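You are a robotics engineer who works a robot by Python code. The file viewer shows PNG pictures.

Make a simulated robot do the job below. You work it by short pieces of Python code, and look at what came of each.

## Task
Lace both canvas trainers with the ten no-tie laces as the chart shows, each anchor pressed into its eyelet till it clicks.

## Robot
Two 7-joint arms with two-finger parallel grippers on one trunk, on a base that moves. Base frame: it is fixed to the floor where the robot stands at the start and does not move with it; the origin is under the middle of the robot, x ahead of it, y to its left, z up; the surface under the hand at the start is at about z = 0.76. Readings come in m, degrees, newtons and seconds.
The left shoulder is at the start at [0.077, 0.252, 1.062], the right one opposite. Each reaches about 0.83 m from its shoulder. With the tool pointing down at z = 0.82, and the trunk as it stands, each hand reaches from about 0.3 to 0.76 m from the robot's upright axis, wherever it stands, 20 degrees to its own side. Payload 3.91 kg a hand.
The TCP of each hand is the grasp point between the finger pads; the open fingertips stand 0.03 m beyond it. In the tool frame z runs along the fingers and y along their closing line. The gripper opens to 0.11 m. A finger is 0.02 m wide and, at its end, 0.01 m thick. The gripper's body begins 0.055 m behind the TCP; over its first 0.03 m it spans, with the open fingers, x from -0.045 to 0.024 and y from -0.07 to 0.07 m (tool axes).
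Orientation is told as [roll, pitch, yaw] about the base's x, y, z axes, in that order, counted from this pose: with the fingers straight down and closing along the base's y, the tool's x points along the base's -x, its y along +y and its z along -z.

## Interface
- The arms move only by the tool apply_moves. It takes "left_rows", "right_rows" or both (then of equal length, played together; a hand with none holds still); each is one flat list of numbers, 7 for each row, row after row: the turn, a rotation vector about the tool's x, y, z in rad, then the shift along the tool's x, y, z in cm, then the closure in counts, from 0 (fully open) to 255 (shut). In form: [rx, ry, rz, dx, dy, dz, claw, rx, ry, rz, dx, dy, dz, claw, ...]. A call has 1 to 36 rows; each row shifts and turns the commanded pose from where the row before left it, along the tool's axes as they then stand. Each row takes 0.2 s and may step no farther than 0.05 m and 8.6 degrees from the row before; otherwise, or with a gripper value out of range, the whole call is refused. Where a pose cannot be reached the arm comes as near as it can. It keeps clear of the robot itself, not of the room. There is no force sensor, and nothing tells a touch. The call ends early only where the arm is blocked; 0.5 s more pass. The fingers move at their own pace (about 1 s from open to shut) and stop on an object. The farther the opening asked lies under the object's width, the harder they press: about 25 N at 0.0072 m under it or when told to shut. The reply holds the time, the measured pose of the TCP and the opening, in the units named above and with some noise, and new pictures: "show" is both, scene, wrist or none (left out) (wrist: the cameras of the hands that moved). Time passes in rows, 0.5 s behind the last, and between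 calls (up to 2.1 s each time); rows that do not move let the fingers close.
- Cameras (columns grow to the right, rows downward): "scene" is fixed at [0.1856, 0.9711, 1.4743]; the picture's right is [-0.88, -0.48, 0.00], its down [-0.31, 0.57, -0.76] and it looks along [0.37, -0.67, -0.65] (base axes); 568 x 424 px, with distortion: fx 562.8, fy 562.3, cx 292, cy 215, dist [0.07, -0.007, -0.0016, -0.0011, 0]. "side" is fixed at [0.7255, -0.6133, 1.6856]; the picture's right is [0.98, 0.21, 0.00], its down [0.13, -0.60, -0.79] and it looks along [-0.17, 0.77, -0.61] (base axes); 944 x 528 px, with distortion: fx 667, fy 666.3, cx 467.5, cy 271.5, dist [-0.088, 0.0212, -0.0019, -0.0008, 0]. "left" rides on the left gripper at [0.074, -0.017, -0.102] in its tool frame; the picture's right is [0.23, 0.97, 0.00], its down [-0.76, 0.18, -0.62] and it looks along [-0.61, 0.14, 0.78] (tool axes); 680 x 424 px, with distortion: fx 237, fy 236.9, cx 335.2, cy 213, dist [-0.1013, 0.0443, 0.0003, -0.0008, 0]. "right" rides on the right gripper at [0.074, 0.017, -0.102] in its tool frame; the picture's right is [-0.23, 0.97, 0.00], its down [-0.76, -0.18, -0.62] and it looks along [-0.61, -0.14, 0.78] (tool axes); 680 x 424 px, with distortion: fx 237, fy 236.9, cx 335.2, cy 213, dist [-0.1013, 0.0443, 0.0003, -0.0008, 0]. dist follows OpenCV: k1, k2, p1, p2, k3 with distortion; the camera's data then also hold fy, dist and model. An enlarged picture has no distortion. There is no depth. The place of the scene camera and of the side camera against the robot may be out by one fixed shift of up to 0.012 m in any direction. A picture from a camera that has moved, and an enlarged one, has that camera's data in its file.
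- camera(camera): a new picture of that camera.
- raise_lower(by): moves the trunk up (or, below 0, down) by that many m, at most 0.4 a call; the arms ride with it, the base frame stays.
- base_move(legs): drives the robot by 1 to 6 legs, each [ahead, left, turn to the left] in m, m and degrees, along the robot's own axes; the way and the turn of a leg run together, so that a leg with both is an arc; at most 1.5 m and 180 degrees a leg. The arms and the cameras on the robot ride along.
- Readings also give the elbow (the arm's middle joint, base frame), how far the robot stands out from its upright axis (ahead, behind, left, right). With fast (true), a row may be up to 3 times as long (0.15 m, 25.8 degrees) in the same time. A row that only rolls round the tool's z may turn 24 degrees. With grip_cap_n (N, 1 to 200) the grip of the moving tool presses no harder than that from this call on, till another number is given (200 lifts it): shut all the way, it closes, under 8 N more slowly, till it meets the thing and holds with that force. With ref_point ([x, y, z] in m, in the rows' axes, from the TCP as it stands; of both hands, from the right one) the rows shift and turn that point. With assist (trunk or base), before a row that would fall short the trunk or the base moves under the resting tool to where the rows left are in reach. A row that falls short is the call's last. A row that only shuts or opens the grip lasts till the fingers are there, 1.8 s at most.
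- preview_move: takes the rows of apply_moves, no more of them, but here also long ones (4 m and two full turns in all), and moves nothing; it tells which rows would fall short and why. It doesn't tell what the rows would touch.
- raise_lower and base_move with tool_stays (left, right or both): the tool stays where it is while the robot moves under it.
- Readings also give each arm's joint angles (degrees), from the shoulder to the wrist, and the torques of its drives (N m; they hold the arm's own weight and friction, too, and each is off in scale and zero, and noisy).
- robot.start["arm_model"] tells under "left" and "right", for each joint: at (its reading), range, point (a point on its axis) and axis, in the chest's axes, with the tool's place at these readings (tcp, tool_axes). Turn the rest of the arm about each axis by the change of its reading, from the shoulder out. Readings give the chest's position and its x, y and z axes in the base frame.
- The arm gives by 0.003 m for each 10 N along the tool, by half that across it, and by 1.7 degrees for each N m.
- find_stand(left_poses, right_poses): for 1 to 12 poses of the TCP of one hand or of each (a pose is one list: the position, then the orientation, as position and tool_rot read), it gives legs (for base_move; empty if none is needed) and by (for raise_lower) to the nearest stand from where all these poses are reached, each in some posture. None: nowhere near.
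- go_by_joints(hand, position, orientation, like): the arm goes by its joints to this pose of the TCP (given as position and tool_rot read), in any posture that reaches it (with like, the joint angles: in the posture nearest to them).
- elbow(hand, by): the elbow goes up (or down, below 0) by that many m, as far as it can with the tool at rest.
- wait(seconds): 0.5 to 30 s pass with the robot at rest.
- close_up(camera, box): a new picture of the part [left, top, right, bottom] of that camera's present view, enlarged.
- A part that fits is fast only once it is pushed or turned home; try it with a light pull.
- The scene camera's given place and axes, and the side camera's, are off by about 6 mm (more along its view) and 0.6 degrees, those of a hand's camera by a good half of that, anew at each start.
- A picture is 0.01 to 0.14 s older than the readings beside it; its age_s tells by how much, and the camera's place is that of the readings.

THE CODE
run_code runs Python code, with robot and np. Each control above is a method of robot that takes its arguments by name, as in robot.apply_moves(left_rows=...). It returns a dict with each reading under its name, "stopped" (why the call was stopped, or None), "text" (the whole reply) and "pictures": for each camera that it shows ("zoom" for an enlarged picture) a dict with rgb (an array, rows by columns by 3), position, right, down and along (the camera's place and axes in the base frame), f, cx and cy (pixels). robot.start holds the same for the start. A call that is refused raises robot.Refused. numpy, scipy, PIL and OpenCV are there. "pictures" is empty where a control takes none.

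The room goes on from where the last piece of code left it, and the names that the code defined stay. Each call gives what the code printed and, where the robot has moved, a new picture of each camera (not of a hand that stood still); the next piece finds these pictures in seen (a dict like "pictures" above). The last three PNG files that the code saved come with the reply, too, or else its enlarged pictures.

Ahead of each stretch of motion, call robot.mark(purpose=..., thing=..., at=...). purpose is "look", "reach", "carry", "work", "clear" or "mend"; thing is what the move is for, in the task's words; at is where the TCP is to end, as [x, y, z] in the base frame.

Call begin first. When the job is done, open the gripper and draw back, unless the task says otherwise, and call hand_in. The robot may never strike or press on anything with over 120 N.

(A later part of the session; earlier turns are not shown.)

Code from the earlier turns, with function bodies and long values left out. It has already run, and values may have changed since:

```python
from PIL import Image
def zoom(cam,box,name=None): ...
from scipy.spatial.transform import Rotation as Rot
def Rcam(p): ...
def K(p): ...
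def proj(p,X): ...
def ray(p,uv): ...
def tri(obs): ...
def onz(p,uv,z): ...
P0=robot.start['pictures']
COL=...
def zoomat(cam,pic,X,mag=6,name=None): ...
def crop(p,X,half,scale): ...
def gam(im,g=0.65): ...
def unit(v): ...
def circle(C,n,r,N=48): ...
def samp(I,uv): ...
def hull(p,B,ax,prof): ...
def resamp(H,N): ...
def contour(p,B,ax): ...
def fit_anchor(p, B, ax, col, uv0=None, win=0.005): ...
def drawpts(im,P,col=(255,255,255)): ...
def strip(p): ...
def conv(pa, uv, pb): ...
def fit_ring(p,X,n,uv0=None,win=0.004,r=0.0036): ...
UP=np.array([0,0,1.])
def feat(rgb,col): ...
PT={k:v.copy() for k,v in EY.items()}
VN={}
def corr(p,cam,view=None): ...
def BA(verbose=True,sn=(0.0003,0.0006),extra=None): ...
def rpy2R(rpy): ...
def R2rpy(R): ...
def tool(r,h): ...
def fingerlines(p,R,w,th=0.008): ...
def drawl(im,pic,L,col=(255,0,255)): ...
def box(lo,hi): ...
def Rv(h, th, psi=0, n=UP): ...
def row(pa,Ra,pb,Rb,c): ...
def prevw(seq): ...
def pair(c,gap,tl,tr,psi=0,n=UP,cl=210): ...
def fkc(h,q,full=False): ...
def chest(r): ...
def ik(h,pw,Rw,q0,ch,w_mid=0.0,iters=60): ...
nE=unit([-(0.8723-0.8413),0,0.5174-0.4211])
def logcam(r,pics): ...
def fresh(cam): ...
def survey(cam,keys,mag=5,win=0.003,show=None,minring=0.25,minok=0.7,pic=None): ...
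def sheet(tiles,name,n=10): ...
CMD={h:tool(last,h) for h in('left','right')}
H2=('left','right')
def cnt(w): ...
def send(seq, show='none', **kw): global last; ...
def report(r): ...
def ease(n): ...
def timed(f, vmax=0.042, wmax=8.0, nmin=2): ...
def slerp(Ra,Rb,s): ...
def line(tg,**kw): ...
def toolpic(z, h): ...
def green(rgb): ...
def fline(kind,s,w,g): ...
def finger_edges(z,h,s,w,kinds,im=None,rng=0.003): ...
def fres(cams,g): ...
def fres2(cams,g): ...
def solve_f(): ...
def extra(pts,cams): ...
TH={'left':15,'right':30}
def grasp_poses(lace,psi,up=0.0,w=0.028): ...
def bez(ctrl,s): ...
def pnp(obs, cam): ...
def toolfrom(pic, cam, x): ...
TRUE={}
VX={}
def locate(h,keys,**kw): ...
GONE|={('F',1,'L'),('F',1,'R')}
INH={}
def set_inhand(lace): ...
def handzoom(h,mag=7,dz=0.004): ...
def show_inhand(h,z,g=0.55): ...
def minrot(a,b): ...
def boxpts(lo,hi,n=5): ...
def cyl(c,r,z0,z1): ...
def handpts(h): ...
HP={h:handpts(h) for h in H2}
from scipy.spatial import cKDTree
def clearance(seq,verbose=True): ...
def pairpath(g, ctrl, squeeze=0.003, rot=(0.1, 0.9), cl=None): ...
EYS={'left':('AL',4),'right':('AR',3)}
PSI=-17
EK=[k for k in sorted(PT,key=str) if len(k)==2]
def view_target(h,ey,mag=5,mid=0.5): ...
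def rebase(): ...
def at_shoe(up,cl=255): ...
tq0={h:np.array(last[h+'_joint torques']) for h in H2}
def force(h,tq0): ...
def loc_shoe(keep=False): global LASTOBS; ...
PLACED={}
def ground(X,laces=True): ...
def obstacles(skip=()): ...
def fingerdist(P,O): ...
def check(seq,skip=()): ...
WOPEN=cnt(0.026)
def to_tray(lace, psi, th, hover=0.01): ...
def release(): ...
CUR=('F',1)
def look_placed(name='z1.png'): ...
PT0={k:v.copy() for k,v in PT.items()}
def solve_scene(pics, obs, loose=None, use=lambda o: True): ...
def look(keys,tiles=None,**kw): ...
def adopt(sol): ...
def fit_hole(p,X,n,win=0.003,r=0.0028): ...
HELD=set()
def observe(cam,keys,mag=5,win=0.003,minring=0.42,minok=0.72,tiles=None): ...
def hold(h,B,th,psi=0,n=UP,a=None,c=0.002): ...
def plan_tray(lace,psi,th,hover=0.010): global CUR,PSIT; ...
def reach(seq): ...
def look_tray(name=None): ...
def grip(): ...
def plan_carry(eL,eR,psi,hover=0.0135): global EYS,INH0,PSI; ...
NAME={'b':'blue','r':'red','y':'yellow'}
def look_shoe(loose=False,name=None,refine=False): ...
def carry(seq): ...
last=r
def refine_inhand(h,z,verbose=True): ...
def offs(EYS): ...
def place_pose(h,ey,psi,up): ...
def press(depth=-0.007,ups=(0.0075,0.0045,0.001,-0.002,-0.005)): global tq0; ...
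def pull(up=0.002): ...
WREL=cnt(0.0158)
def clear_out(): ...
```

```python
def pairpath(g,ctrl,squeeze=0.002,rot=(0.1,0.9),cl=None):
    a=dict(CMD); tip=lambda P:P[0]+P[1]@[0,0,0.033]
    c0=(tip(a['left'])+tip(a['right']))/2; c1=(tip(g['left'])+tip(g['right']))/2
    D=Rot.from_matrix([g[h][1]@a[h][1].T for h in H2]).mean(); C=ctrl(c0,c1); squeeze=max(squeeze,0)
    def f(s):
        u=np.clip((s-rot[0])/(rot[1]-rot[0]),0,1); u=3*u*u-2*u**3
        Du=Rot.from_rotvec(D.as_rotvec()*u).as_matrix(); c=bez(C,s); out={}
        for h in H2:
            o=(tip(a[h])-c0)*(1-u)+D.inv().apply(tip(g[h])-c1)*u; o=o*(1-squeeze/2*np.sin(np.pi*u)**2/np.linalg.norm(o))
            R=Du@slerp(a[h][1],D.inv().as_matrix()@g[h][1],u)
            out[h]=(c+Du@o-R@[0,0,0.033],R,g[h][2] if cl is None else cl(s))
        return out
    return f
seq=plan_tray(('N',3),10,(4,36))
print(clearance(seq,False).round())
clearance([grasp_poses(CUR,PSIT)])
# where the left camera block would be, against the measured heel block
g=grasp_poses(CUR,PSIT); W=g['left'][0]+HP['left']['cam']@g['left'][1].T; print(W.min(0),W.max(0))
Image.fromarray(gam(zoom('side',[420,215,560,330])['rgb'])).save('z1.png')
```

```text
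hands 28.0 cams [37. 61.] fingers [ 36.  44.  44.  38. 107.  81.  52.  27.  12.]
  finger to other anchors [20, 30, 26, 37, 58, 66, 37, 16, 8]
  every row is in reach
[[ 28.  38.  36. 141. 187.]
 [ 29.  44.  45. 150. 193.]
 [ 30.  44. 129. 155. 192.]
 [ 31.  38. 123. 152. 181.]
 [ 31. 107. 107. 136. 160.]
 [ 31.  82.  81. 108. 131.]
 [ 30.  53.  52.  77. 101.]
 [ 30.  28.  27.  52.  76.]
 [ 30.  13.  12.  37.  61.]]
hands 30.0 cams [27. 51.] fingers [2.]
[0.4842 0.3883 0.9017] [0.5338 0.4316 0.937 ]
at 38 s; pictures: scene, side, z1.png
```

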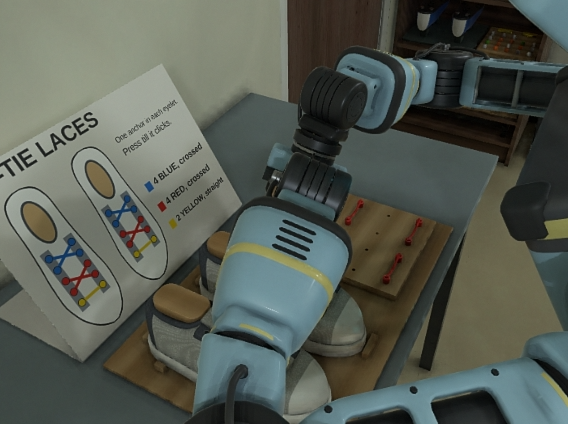

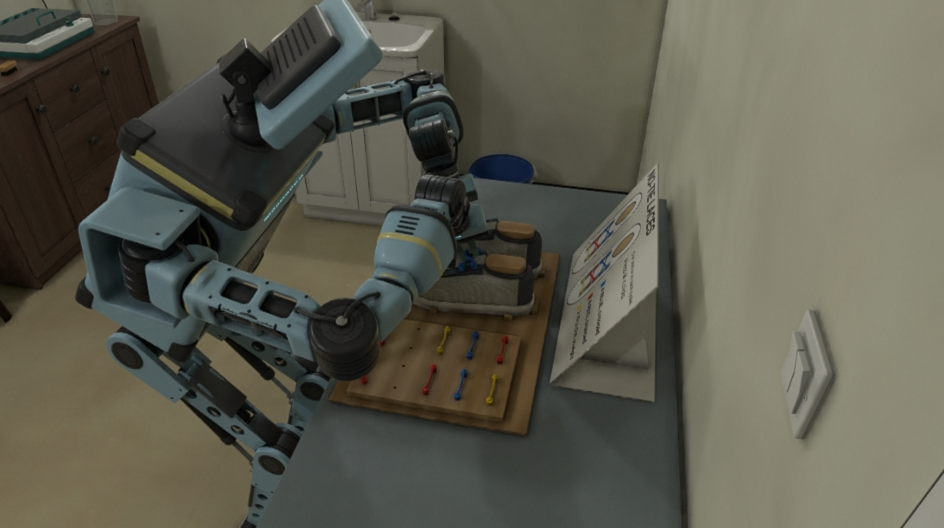

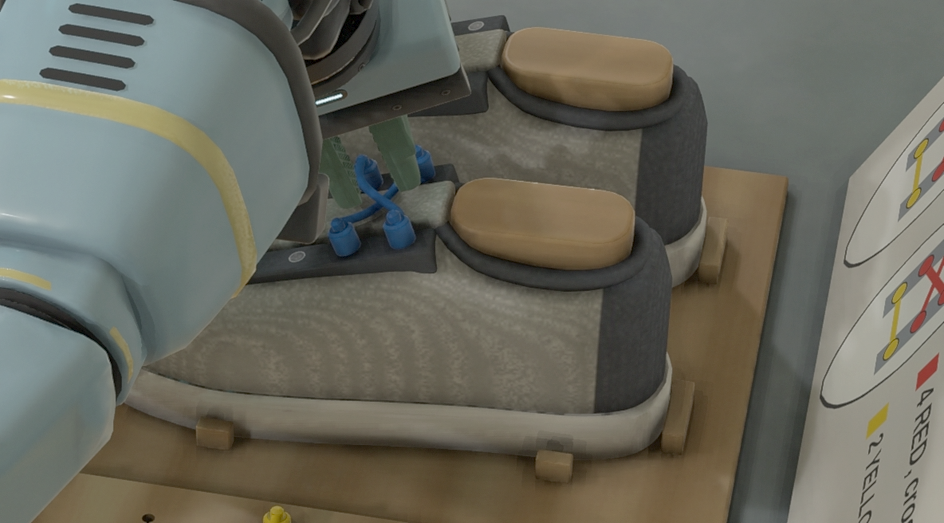

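```python
def check(seq,skip=()):
    clearance(seq); O=obstacles(skip); t=cKDTree(O)
    print('  finger to other anchors',[int(round(1000*min(fingerdist(s[h],O) for h in H2))) for s in seq],'cam/body to anchors',int(1000*min(t.query(s[h][0]+np.vstack([HP[h]['cam'],HP[h]['body']])@s[h][1].T)[0].min() for s in seq for h in H2)))
    tx=send(seq,preview=True)['text']; print(' ',tx); assert tx.startswith('every row')
def grip():
    rebase(); g=grasp_poses(CUR,PSIT,up=0.0,w=0.021)
    seq=line(g,vmax=0.006,nmin=3)+[{h:g[h][:2]+(255,) for h in H2}]
    r=send(seq); assert not r['stopped']
    for e in 'LR': HELD.add(CUR+(e,))
    sol=look_tray(); set_inhand(CUR); rebase()
    print('  low corner above underside',[round(float((np.array([0.01,0,0.0295])-INH[h][0])@INH[h][1]*1000),1) for h in H2])
    ims=[show_inhand(h,handzoom(h)) for h in H2]; Image.fromarray(np.hstack(ims)).save('z1.png')
check(seq); reach(seq); sol=look_tray('z2.png')
assert max(np.linalg.norm(TRUE[h][0]-CMD[h][0]) for h in H2)<0.006 and sol['rms']<0.3
grip()
```

```text
hands 28.0 cams [37. 61.] fingers [ 36.  44.  44.  38. 107.  81.  52.  27.  12.]
  finger to other anchors [20, 30, 26, 37, 58, 66, 37, 16, 8] cam/body to anchors 24
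  every row is in reach
t40.4 l: dp[-2.7  1.3  1.4] dr[-0.2  0.2 -0.1] w25.8 elz1.03 | r: dp[ 0.2  1.2 -3.3] dr[ 0.1 -0.1  0.2] w26.0 elz0.94 | 
 fit rms 0.31 n [('left', 7), ('right', 11)] true-cmd [array([-2.7,  0.6,  0.9]), array([ 0.7,  1.2, -3.9])]
 shoe shift [('A', array([0., 0., 0.]), array([0., 0., 0.])), ('B', array([0., 0., 0.]), array([0., 0., 0.]))]
Traceback (most recent call last):
  File "code49", line 15, in <module>
    assert max(np.linalg.norm(TRUE[h][0]-CMD[h][0]) for h in H2)<0.006 and sol['rms']<0.3
           ^^^^^^^^^^^^^^^^^^^^^^^^^^^^^^^^^^^^^^^^^^^^^^^^^^^^^^^^^^^^^^^^^^^^^^^^^^^^^^
AssertionError
at 40 s; pictures: scene, right, left, side, z2.png
```

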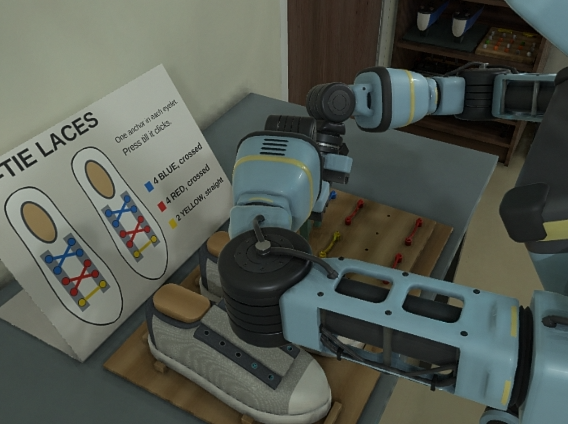

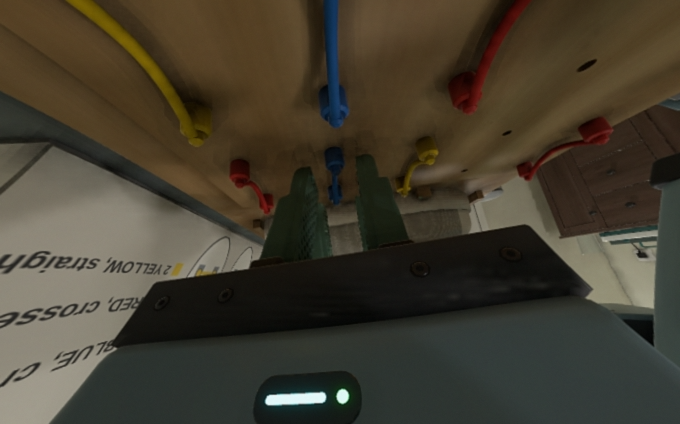

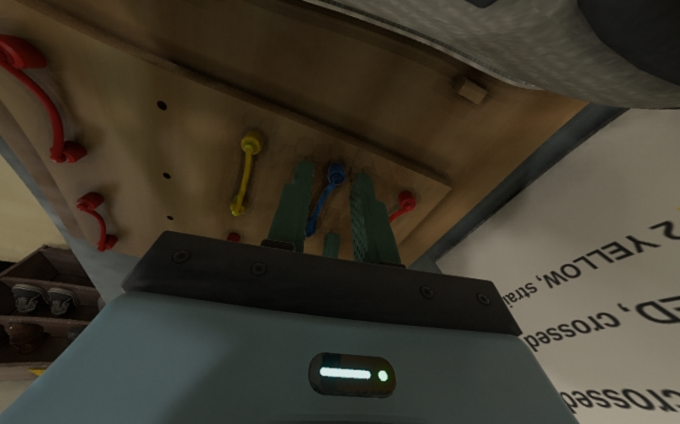

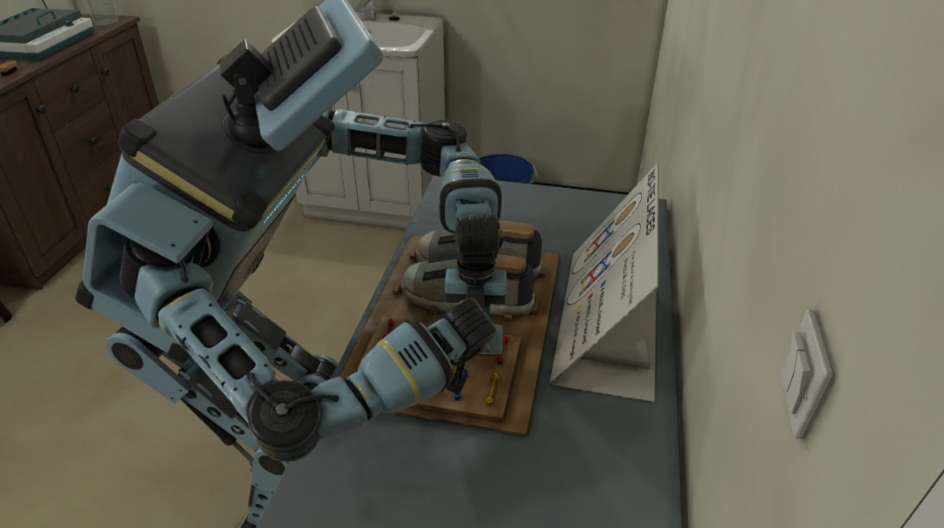

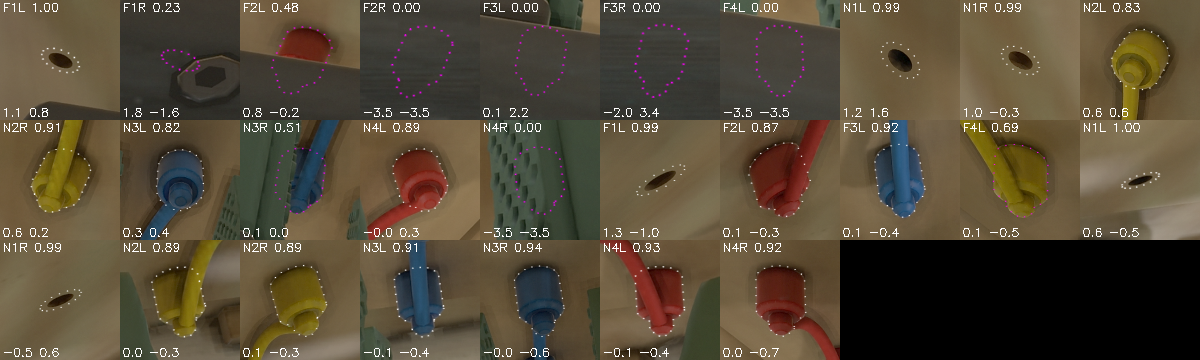

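```python
pics={h:fresh(h) for h in H2}
s2=solve_scene(pics,sol['obs'],use=lambda o:o['kind']!='hole')
for k in sorted(GONE):
    ob=[o for o in sol['obs'] if o['key']==k]
    for o in ob:
        VN[o['cam'],'tmp']=VX[o['cam']]; q=corr(o['pic'],o['cam'],'tmp'); del VN[o['cam'],'tmp']
        print(k,o['cam'],((onz(q,o['uv'],PT0[k][2])-PT0[k])*1000).round(2))
for k in GONE: PT[k]=PT0[k]+[0,-0.0007 if k[2]=='L' else 0.0007,0]
sol=solve_scene(pics,sol['obs'])
def carry(seq):
    robot.mark(purpose='carry',thing=NAME[COL[CUR]]+' lace',at=list(map(float,at_shoe(0)['left'][0])))
    r=send(seq); assert not r['stopped']
    for e,s in(('L',-1),('R',1)):
        k=CUR+(e,); GONE.add(k); HELD.discard(k); PT[k]=PT0[k]+[0,s*0.0007,0]
assert sol['rms']<0.25
grip()
```

```text
fit rms 0.07 n [('left', 4), ('right', 8)] true-cmd [array([-2.6,  0.4,  0.7]), array([ 0.7,  0.9, -3.7])]
 shoe shift [('A', array([0., 0., 0.]), array([0., 0., 0.])), ('B', array([0., 0., 0.]), array([0., 0., 0.]))]
('F', 1, 'L') left [ 0.24 -0.36  0.  ]
('F', 1, 'L') right [-0.45 -0.35  0.  ]
('N', 1, 'L') left [ 0.25 -0.56  0.  ]
('N', 1, 'L') right [-0.42  0.04  0.  ]
('N', 1, 'R') left [0.17 0.64 0.  ]
('N', 1, 'R') right [-0.57  1.26  0.  ]
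 fit rms 0.07 n [('left', 7), ('right', 11)] true-cmd [array([-2.7,  0.5,  0.9]), array([ 0.7,  1. , -3.8])]
 shoe shift [('A', array([0., 0., 0.]), array([0., 0., 0.])), ('B', array([0., 0., 0.]), array([0., 0., 0.]))]
t41.8 l: dp[ 2.  -0.6 -0.3] dr[-0.3  0.2 -0.1] w10.8 elz1.02 | r: dp[-1.6 -1.   3.1] dr[ 0.2 -0.3 -0. ] w11.0 elz0.94 | 
 fit rms 0.07 n [('left', 6), ('right', 9)] true-cmd [array([ 0.7, -0.6, -0. ]), array([-1. , -0.7,  1.9])]
 shoe shift [('A', array([0., 0., 0.]), array([0., 0., 0.])), ('B', array([0., 0., 0.]), array([0., 0., 0.]))]
left anchor in tool [ 1.7859 -0.3671 33.5639] [-0.0726 -0.0069 -0.9973]
right anchor in tool [ 8.4613 -0.989  35.9778] [-0.5893 -0.0035 -0.8079]
  low corner above underside [3.5, 4.3]
at 42 s; pictures: scene, right, left, side, z1.png
```

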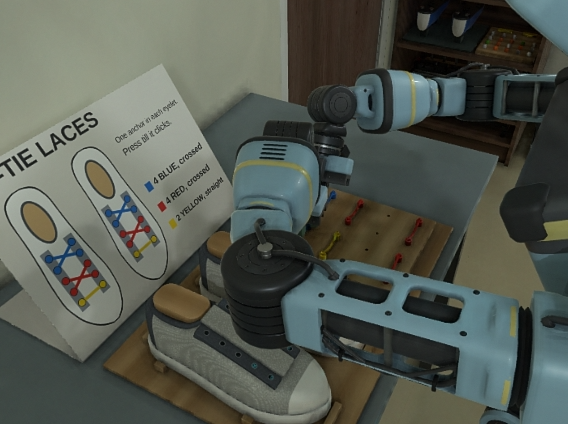

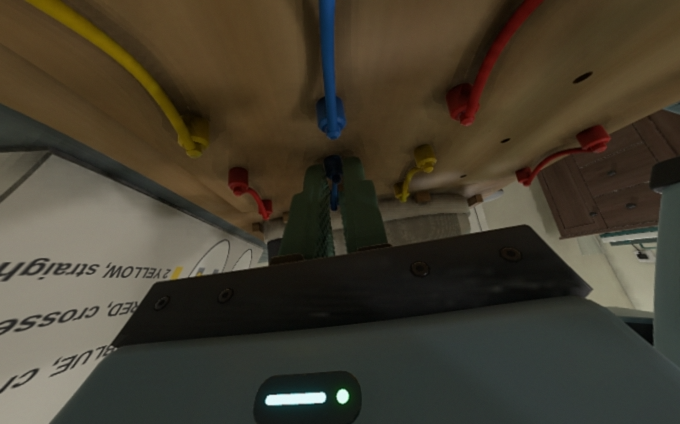

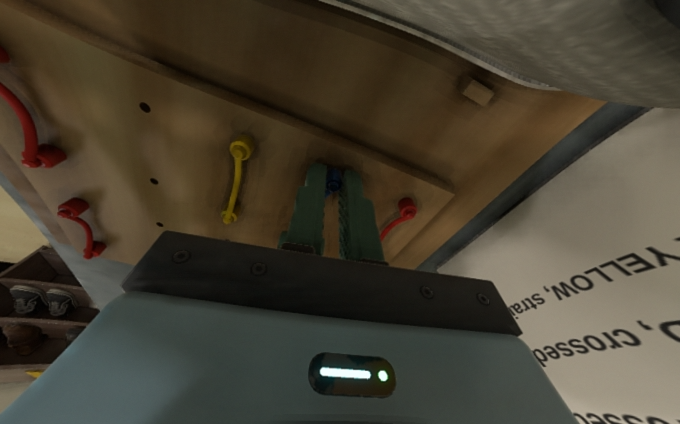

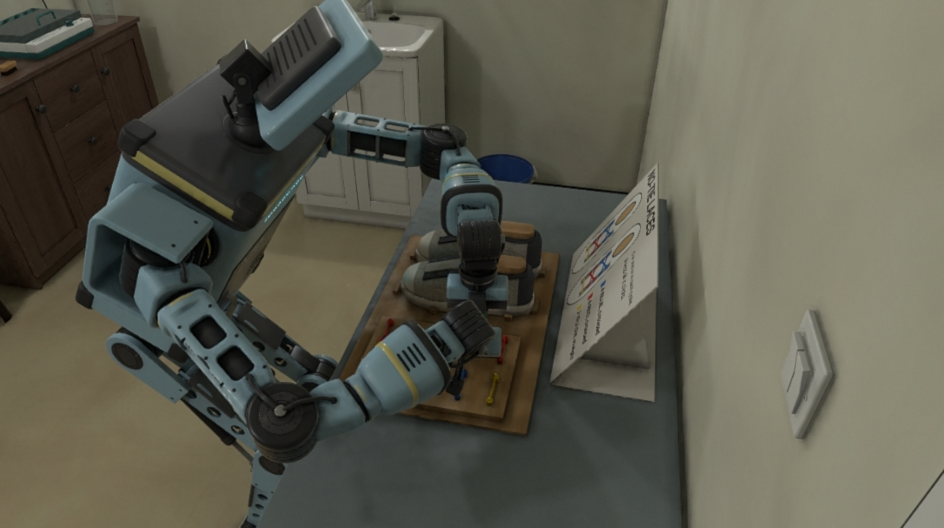

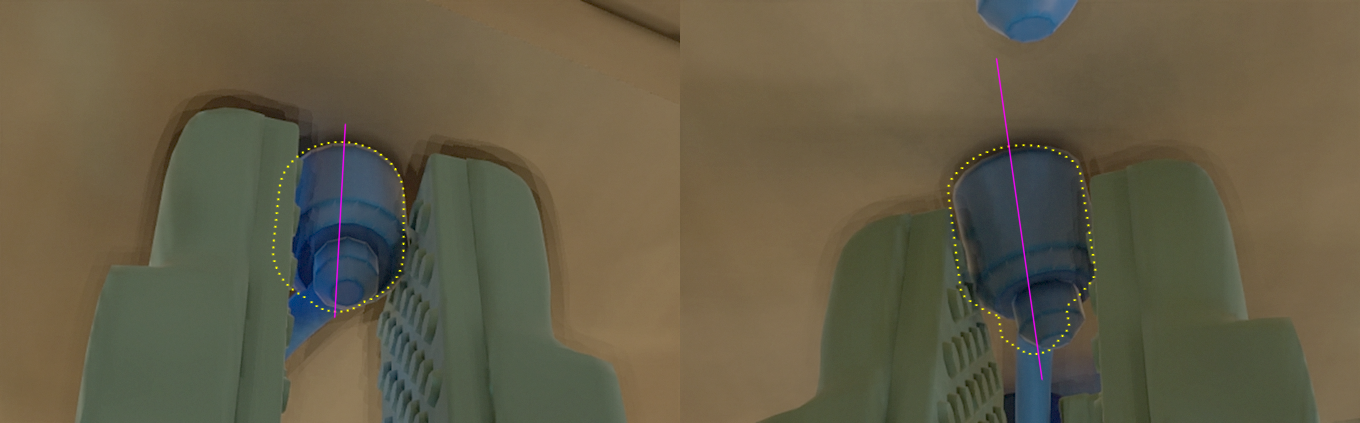

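```python
g=grasp_poses(CUR,PSIT,up=-0.0003)['right']; a=CMD['right']
robot.mark(purpose='mend',thing='right anchor of the blue lace',at=list(map(float,g[0])))
r=send([{'right':(a[0],a[1],cnt(0.017))},{'right':(g[0],g[1],cnt(0.017))},{'right':(g[0],g[1],cnt(0.017))},{'right':(g[0],g[1],255)}])
sol=look_tray(); set_inhand(CUR); rebase()
print('  low corner above underside',[round(float((np.array([0.01,0,0.0295])-INH[h][0])@INH[h][1]*1000),1) for h in H2])
ims=[show_inhand(h,handzoom(h)) for h in H2]; Image.fromarray(np.hstack(ims)).save('z1.png')
```

```text
t43.4 l: dp[ 1.5  0.2 -0.4] dr[-0.4  0.3 -0.1] w10.8 elz1.02 | r: dp[-0.5  1.1  0.6] dr[ 0.3 -0.4  0. ] w10.9 elz0.93 | 
 fit rms 0.08 n [('left', 6), ('right', 9)] true-cmd [array([ 0.2,  0.1, -0.1]), array([-0.7,  0.6,  0.2])]
 shoe shift [('A', array([0., 0., 0.]), array([0., 0., 0.])), ('B', array([0., 0., 0.]), array([0., 0., 0.]))]
left anchor in tool [ 1.8041 -0.3564 33.4785] [-0.0728 -0.0081 -0.9973]
right anchor in tool [ 8.3352 -0.3886 33.6615] [-0.5906 -0.0064 -0.8069]
  low corner above underside [3.4, 2.4]
at 43 s; pictures: scene, side, z1.png
```

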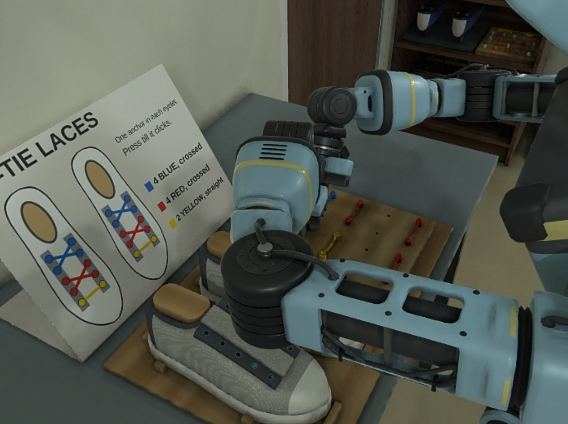

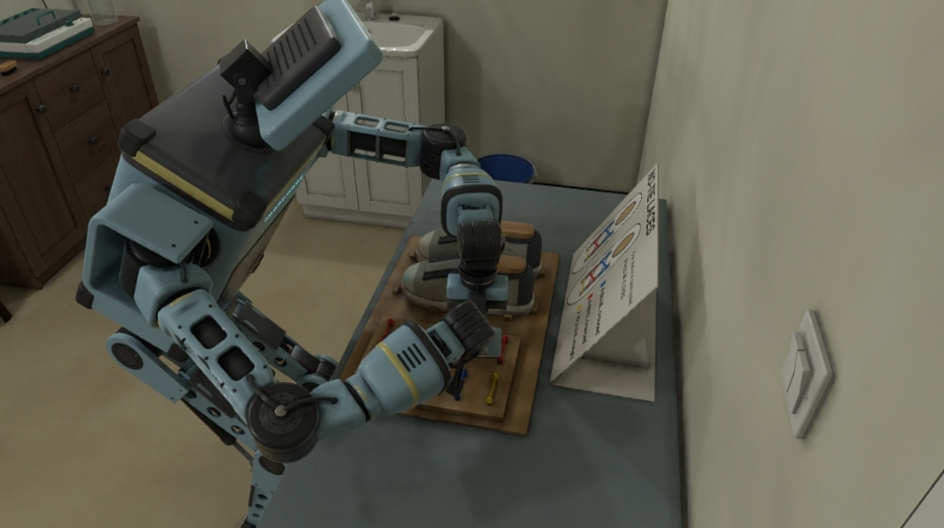

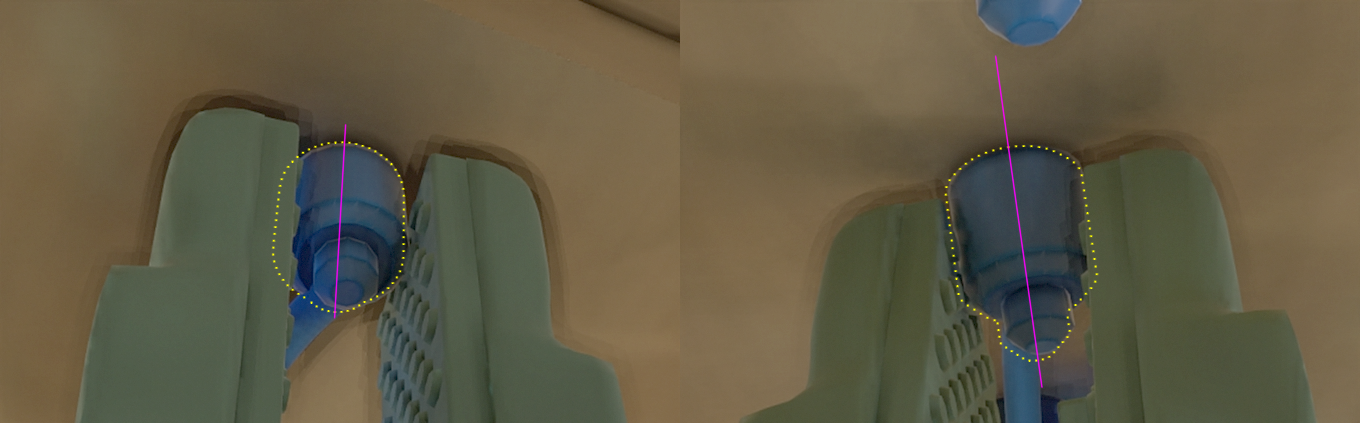

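```python
def timed2(f,vmax,wmax,v0=0.35,v1=0.3):
    # like timed, but begins and ends at some speed so that it joins the straight lift and approach
    ss=np.linspace(0,1,121); F=[f(s) for s in ss]; d=[0]
    for a,b in zip(F[:-1],F[1:]):
        d.append(d[-1]+max(max(np.linalg.norm(a[h][0]-b[h][0])/vmax,np.degrees(Rot.from_matrix(a[h][1].T@b[h][1]).magnitude())/wmax) for h in a)+1e-9)
    for n in range(2,40):
        i=np.arange(n); v=np.minimum(1,np.minimum(v0+0.3*i,v1+0.25*(n-1-i)))
        if v.sum()>=d[-1]: break
    return [f(float(np.interp(e,d,ss))) for e in np.cumsum(v)/v.sum()*d[-1]]
def plan_carry(eL,eR,psi,hover=0.012):
    global EYS,PSI,INH0
    EYS={'left':eL,'right':eR}; PSI=psi
    for h in H2: INH[h]=(INH[h][0]*[1,0,1],unit(INH[h][1]*[1,0,1]))
    INH0=dict(INH)
    g=at_shoe(hover+0.012); a=dict(CMD)
    seq=[{h:(a[h][0]+UP*u,a[h][1],255) for h in H2} for u in(0.004,0.013)]
    for h in H2: CMD[h]=seq[-1][h][:2]
    far=eL[0][0]=='B'; nr=CUR[0]=='N'
    f=pairpath(g,lambda c0,c1:[c0,c0+[0,0.0,0.18 if nr else 0.13]]+([np.array([(c0[0]+c1[0])/2,0.40,max(0.95,c1[2]+0.05,0.97 if c0[0]>0.52 else 0)])] if far else [])+[c1+nE*0.055+[0,-0.012,0],c1],rot=(0.12,0.9))
    seq+=timed2(f,0.04,6.5,0.45,0.3); CMD.update(a)
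    seq+=[at_shoe(hover+u) for u in(0.005,0.0015,0)]
    skip=[CUR+('L',),CUR+('R',)]; check(seq,skip=skip); O=obstacles(skip)
    def pin(s,h): return s[h][0]+s[h][1]@(INH[h][0]-INH[h][1]*0.008)
    print('  pins: over ground',[int(round(1000*min(pin(s,h)[2]-ground(pin(s,h)[None])[0] for h in H2))) for s in seq],'to anchors',[int(round(1000*min(np.linalg.norm(O-pin(s,h),axis=1).min() for h in H2))) for s in seq])
    print('  at seat: finger to neighbours',[round(float(1000*fingerdist(at_shoe(0)[h],O)),1) for h in H2],'opened',[round(float(1000*fingerdist(at_shoe(0,WREL)[h],O)),1) for h in H2])
    return seq
def plan_tray(lace,psi,th,hover=0.005):
    global CUR,PSIT
    CUR=lace; PSIT=psi; TH.update(left=th[0],right=th[1]); g=grasp_poses(lace,psi,up=hover+0.014,w=0.026)
    far=CMD['left'][0][1]>0.55
    f=pairpath(g,lambda c0,c1:[c0,c0+nE*0.03+[0,-0.035,0]]+([np.array([(c0[0]+c1[0])/2,0.40,max(0.93,c0[2]+0.045,0.95 if c1[0]>0.5 else 0)])] if far else [])+[c1+[0,-0.005,0.135 if lace[0]=='N' else 0.10],c1],squeeze=0,cl=lambda s:WOPEN)
    seq=timed2(f,0.042,7,0.35,0.33)+[grasp_poses(lace,psi,up=hover+u,w=0.024) for u in(0.006,0.002,0)]; check(seq); return seq
seq=plan_carry(('BL',4),('BR',3),-17)
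print(len(seq))
```

```text
hands 27.0 cams [30. 55.] fingers [  6.  15.  32.  61.  98. 130.  66.  70.  76.  77.  74.  65.  53.  38.  27.  20.  16.  15.]
  finger to other anchors [27, 32, 43, 62, 78, 66, 58, 59, 64, 59, 54, 50, 59, 62, 60, 56, 54, 53] cam/body to anchors 18
  every row is in reach
  pins: over ground [-4, 5, 22, 51, 88, 120, 143, 62, 68, 68, 64, 55, 42, 28, 17, 9, 6, 4] to anchors [42, 42, 44, 60, 87, 71, 58, 51, 56, 50, 44, 48, 61, 70, 73, 73, 73, 73]
  at seat: finger to neighbours [107.1, 46.9] opened [106.6, 45.8]
18
at 43 s; pictures: scene, side
```

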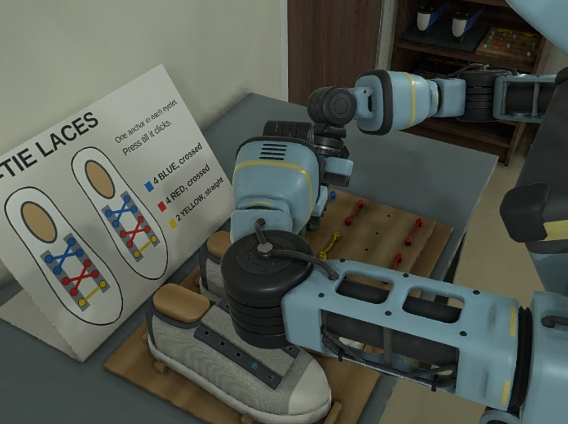

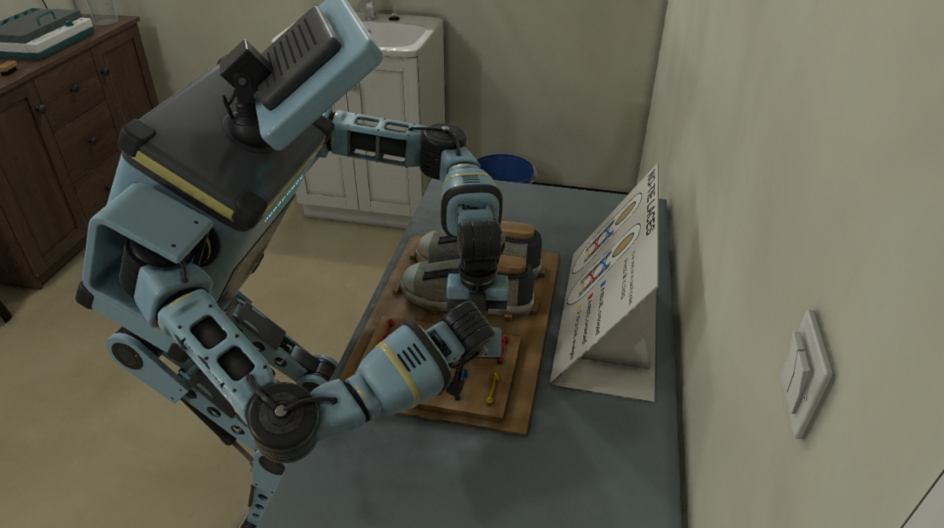

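```python
seq=seq[:-3]+[at_shoe(0.013+u) for u in(0.0045,0.0015,0)]
carry(seq)
sol=look_shoe(name='z2.png',refine=True)
```

```text
t47.3 l: dp[ 1.9  2.3 -1.8] dr[-0.1  0.2 -0.1] w10.8 elz1.07 | r: dp[-0.5 -1.1  1.3] dr[ 0.1 -0.1  0.3] w10.9 elz0.99 | 
 fit rms 0.05 n [('left', 6), ('right', 10)] true-cmd [array([ 2.2,  1. , -1.6]), array([ 0.3, -1.5,  0.2])]
 shoe shift [('A', array([-0.  , -0.  ,  0.06]), array([ 0.2, -0.9, -0. ])), ('B', array([ 0.01,  0.  , -0.01]), array([ 0.3, -0.5, -0. ]))]
  inhand left edges 42 shift [-0.1 -0.3  0.1] tilts [-2.9 -1.1] at [ 1.3 -0.4 33.5]
  inhand right edges 49 shift [-0.1  0.1  0.2] tilts [-2.3 -1.5] at [ 8.  -0.1 34. ]
  left: head vs eyelet  along 0.5 across 1.1 up 10.9 | pin tip along 0.3 across 0.8 tilt 3.4
  right: head vs eyelet  along 0.4 across -0.4 up 13.1 | pin tip along 0.6 across -0.2 tilt 3.0
at 47 s; pictures: scene, right, left, side, z2.png, z1.png
```

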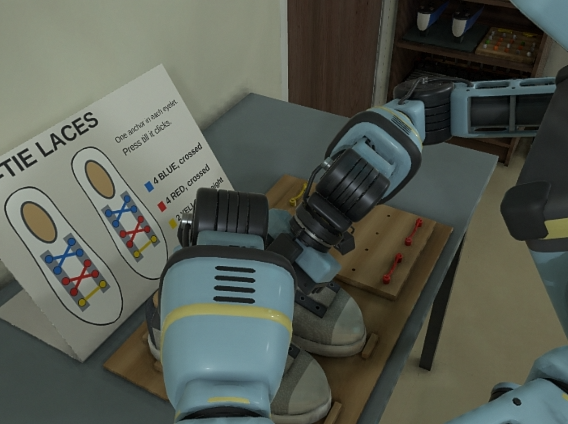

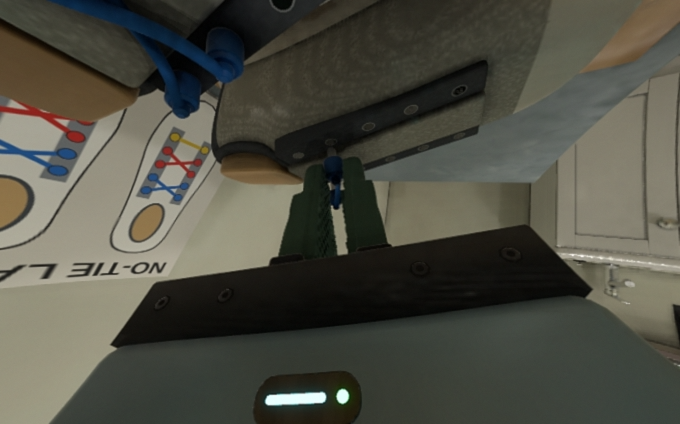

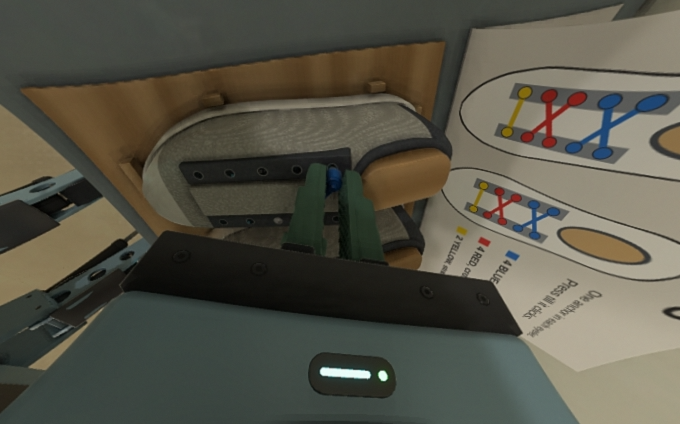

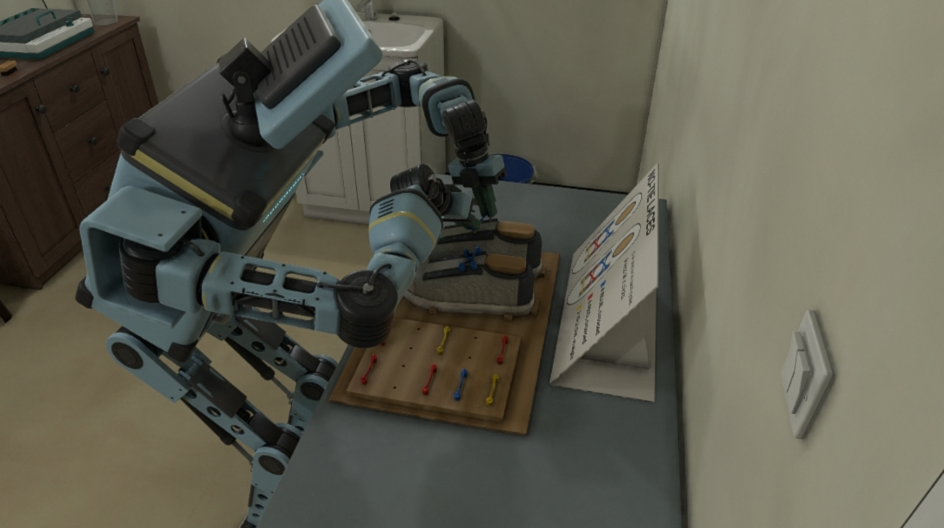

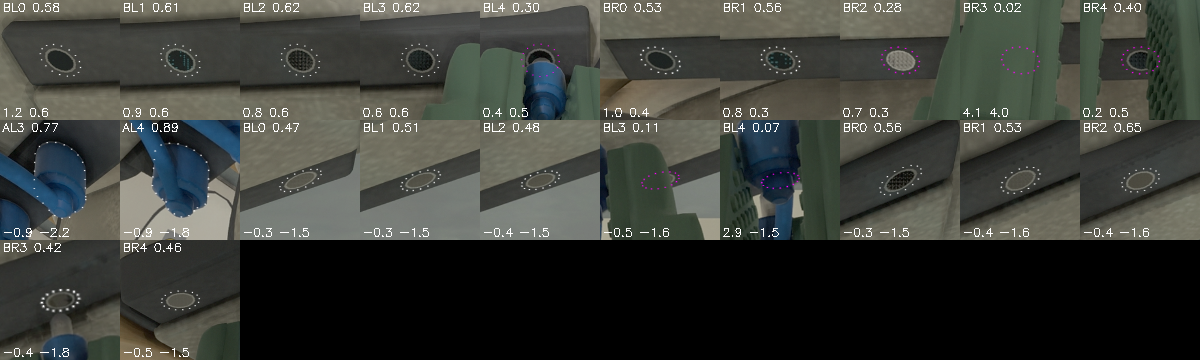

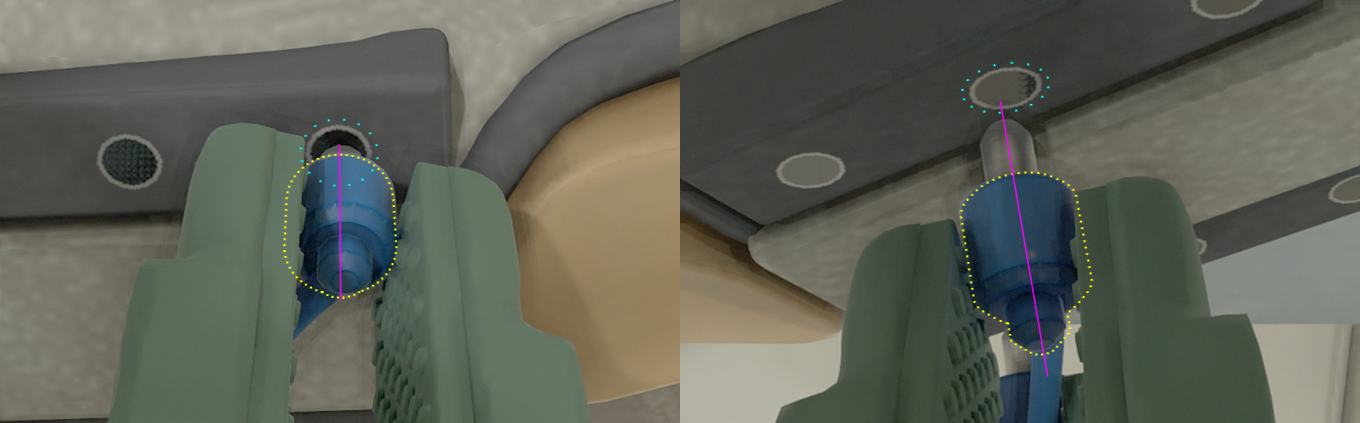

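```python
def seat():
    return [float((TRUE[h][0]+TRUE[h][1]@INH[h][0]-SEATPT[h])@nE*1000) for h in H2]
def look_shoe(loose=False,name=None,refine=False,out='z1.png'):
    global SEATPT
    sh=EYS['left'][0][0]; T=[]
    KL=[k for k in EK if k[0][0]==sh or (sh=='A' and k[0]=='BR')]; KR=[k for k in EK if k[0][0]==sh or (sh=='B' and k[0]=='AL')]
    pics,obs=look({'left':KL,'right':KR},T,win=0.004,minring=0.36); sol=solve_scene(pics,obs,loose=sh if loose else None)
    if name: sheet(T,name)
    keep=dict(PT); adopt(sol); SEATPT={h:PT[EYS[h]].copy() for h in H2}
    ims=[]
    for h in H2:
        p,R=TRUE[h]; B,ax=INH[h]; E=R.T@(PT[EYS[h]]-p)
        z=zoomat(h,toolpic(P0[h],h),(B+ax*0.017+E)/2,6)
        if refine: refine_inhand(h,z)
        im=show_inhand(h,z); drawpts(im,proj(toolpic(z,h),circle(E,R.T@nE,0.0046,16)),(0,255,255)); ims.append(im)
    offs(EYS); Image.fromarray(np.hstack(ims)).save(out)
    if loose: PT.update(keep)
    return sol
def press(depth=-0.007,ups=(0.0095,0.007,0.004,0.0005,-0.0035)):
    global tq0
    rebase(); tq0={h:np.array(last[h+'_joint torques']) for h in H2}
    robot.mark(purpose='work',thing='anchors of the '+NAME[COL[CUR]]+' lace',at=list(map(float,at_shoe(0)['left'][0])))
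    r=send([at_shoe(u) for u in tuple(ups)+(depth,)]); assert not r['stopped']
    print('  force',[force(h,tq0) for h in H2])
    return look_shoe(loose=True,refine=True,out='z2.png')
def pull(up=0.0022):
    r=send([at_shoe(u) for u in (-0.0015,up)]); assert not r['stopped']
    print('  force',[force(h,tq0) for h in H2])
    return look_shoe(loose=True,refine=False,out='z3.png')
sol=press(); s0=seat()
if max(s0)<0.4: sol=pull(); print(s0,seat())
```

```text
t48.8 l: dp[-2.   0.6  6.6] dr[ 0.1 -0.1 -0.1] w10.7 elz1.06 | r: dp[-3.4  0.3  6.7] dr[ 0.8 -0.6  0.4] w10.9 elz0.99 | 
  force [array([ -0.6,  -3.3, -10.2]), array([ -3.4,   1.9, -12.4])]
 fit rms 0.11 n [('left', 7), ('right', 5)] true-cmd [array([-2.5,  0.2,  6.3]), array([-2.7, -0. ,  5.7])]
 shoe shift [('A', array([ 0.  ,  0.  , -0.44]), array([-0.4,  0.9,  0. ])), ('B', array([-0.11, -0.21, -0.15]), array([-0.3,  0.3,  0.3]))]
  inhand left edges 45 shift [-0.  -0.2  0.1] tilts [-1.7 -0.7] at [ 1.6 -0.3 33.6]
  inhand right edges 50 shift [-0.   0.   0.3] tilts [-2.4 -1.4] at [ 8.1 -0.1 34.1]
  left: head vs eyelet  along -0.1 across 0.2 up -0.8 | pin tip along -0.2 across 0.0 tilt 1.8
  right: head vs eyelet  along -0.2 across 0.1 up -1.1 | pin tip along 0.1 across 0.4 tilt 3.8
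t49.7 l: dp[ 0.5  0.9 -1.6] dr[-0.3  0.6 -0.2] w10.7 elz1.06 | r: dp[ 0.8  0.2 -1.4] dr[0.2 0.  0.1] w10.9 elz0.98 | 
  force [array([2.1, 1.2, 6. ]), array([ 0.5, -0.5,  4.8])]
 fit rms 0.06 n [('left', 8), ('right', 4)] true-cmd [array([ 0.6, -0.2, -2.2]), array([ 0.2, -0.2, -2.6])]
 shoe shift [('A', array([ 0.  ,  0.  , -0.27]), array([-0.8,  0.5, -0. ])), ('B', array([ 0.24, -0.15, -0.5 ]), array([-0.6,  0.1,  0.5]))]
  left: head vs eyelet  along -0.2 across 0.1 up -0.9 | pin tip along -0.4 across -0.1 tilt 2.3
  right: head vs eyelet  along -0.0 across -0.1 up -1.0 | pin tip along 0.1 across 0.1 tilt 2.7
[-0.7946597189981859, -1.11247853442191] [-0.8790825622650865, -1.0477938108365998]
at 50 s; pictures: scene, right, left, side, z2.png, z3.png
```

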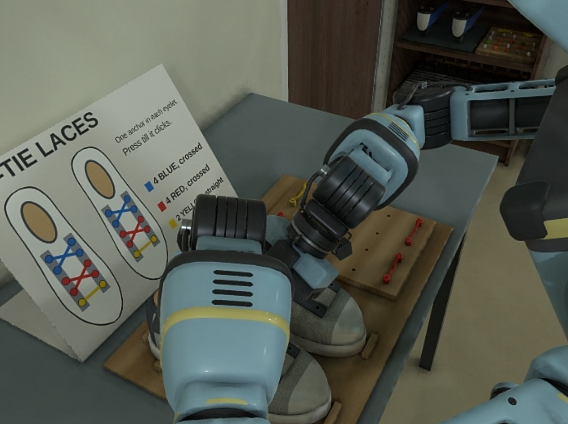

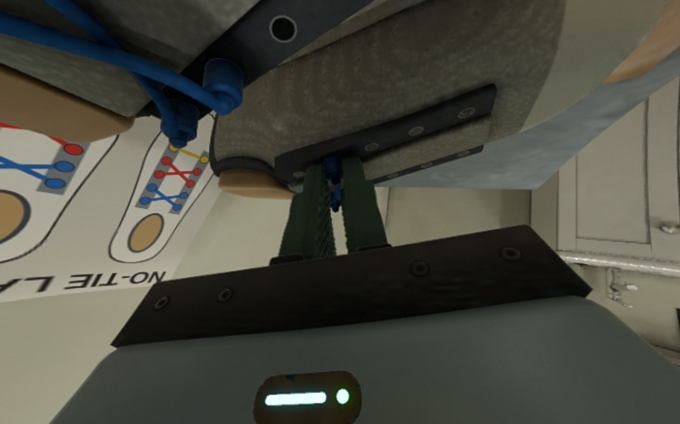

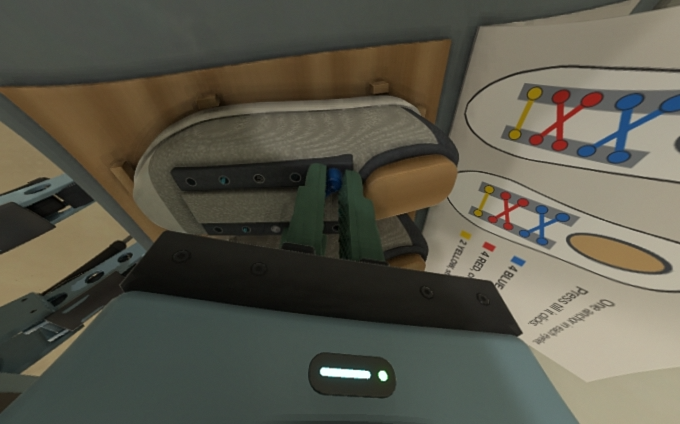

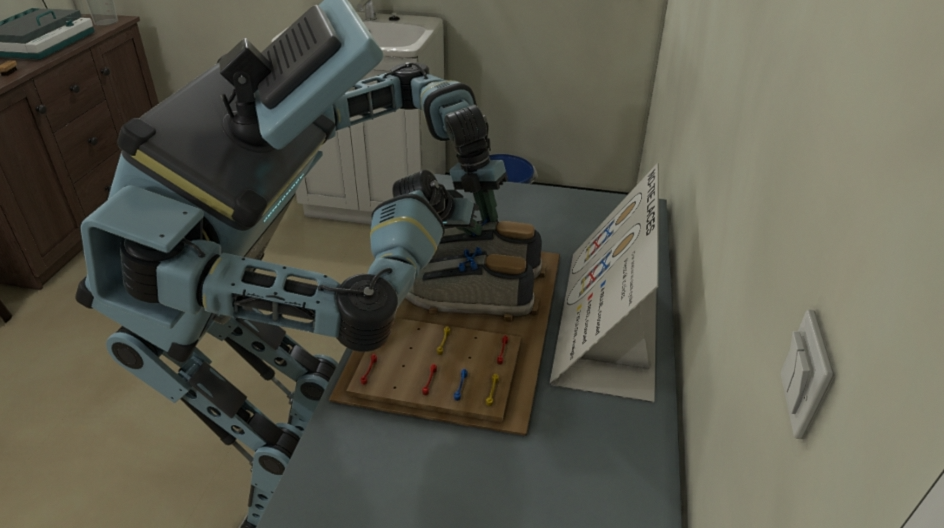

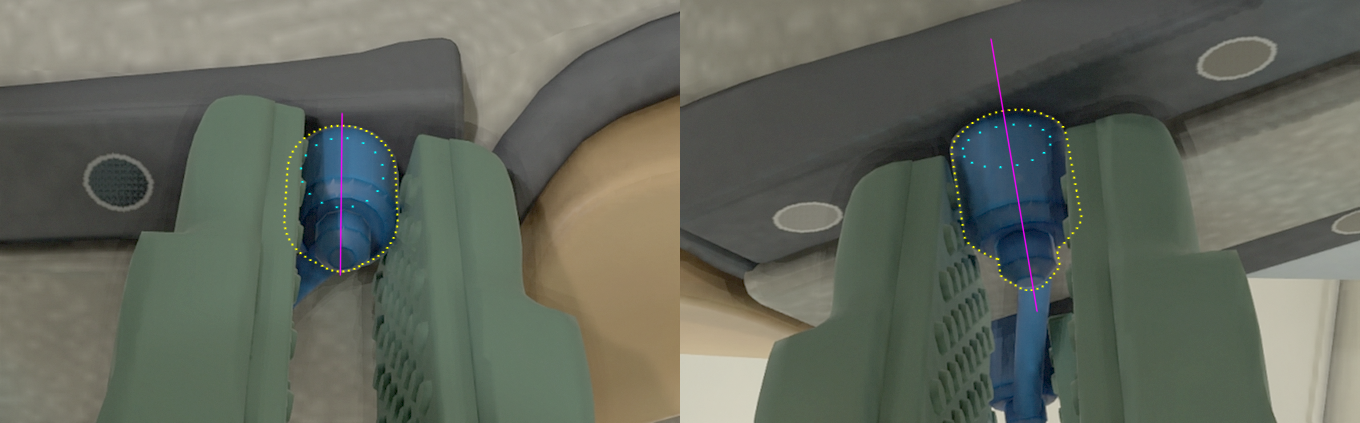

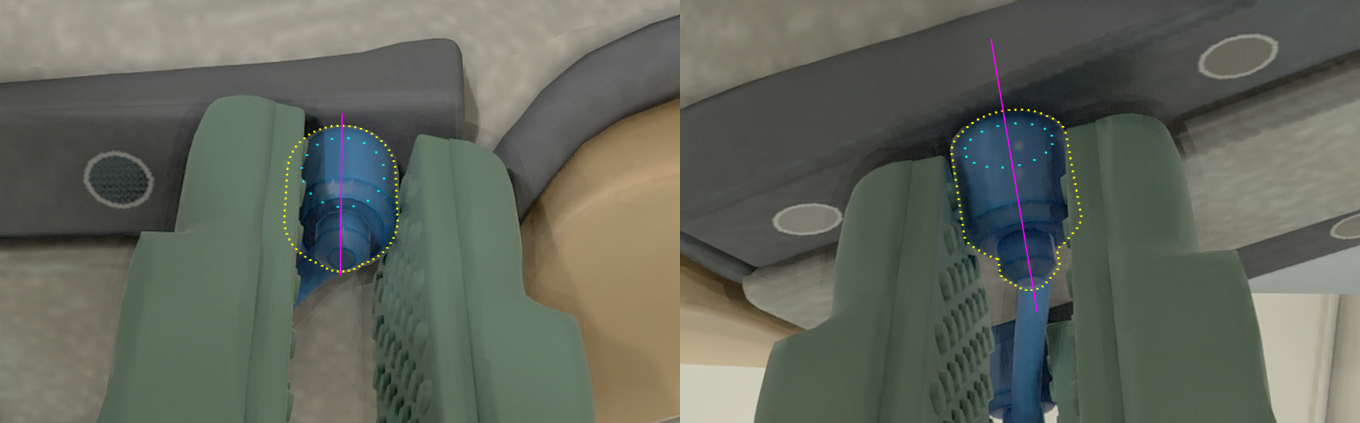

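```python
sol=clear_out()
seq=plan_tray(('F',3),-10,(14,30)); print(len(seq))
reach(seq); sol=look_tray('z2.png')
```

```text
t51.2 l: dp[-0.5 -0.4  0.5] dr[ 0.2  0.1 -0.1] w15.7 elz1.07 | r: dp[ 1.4 -0.4  1.4] dr[0.1 0.1 0.3] w15.9 elz1.00 | 
 fit rms 0.02 n [('left', 7), ('right', 7)] true-cmd [array([ 0.8, -0.3,  0.8]), array([ 1.1, -0.5,  0.2])]
 shoe shift [('A', array([ 0.  , -0.  , -0.01]), array([0.5, 0.2, 0. ])), ('B', array([ 0.  , -0.  , -0.47]), array([ 0.5,  1.3, -0. ]))]
  seat residuals [('l', 'BL4', array([-0.4,  0.2])), ('r', 'AL4', array([ 0., -0.])), ('r', 'BL4', array([0.5, 0.1])), ('r', 'BR3', array([0.1, 1.1]))]
hands 29.0 cams [100.  86.] fingers [ 37.  46.  52.  53.  51.  46.  42. 125. 114. 100.  79.  54.  33.  20.  12.   8.   6.]
  finger to other anchors [22, 31, 32, 36, 35, 33, 37, 63, 94, 84, 66, 39, 21, 13, 8, 6, 6] cam/body to anchors 69
  every row is in reach
17
t55.0 l: dp[-1.9 -1.2  1. ] dr[-0.2  0.   0. ] w23.6 elz1.01 | r: dp[-1.1 -0.2 -0. ] dr[ 0.1 -0.   0.2] w23.9 elz0.97 | 
 fit rms 0.07 n [('left', 12), ('right', 10)] true-cmd [array([-0. , -0.1,  0.1]), array([-1.3, -0.5,  0.1])]
 shoe shift [('A', array([0., 0., 0.]), array([0., 0., 0.])), ('B', array([0., 0., 0.]), array([0., 0., 0.]))]
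at 55 s; pictures: scene, right, left, side, z1.png, z2.png
```

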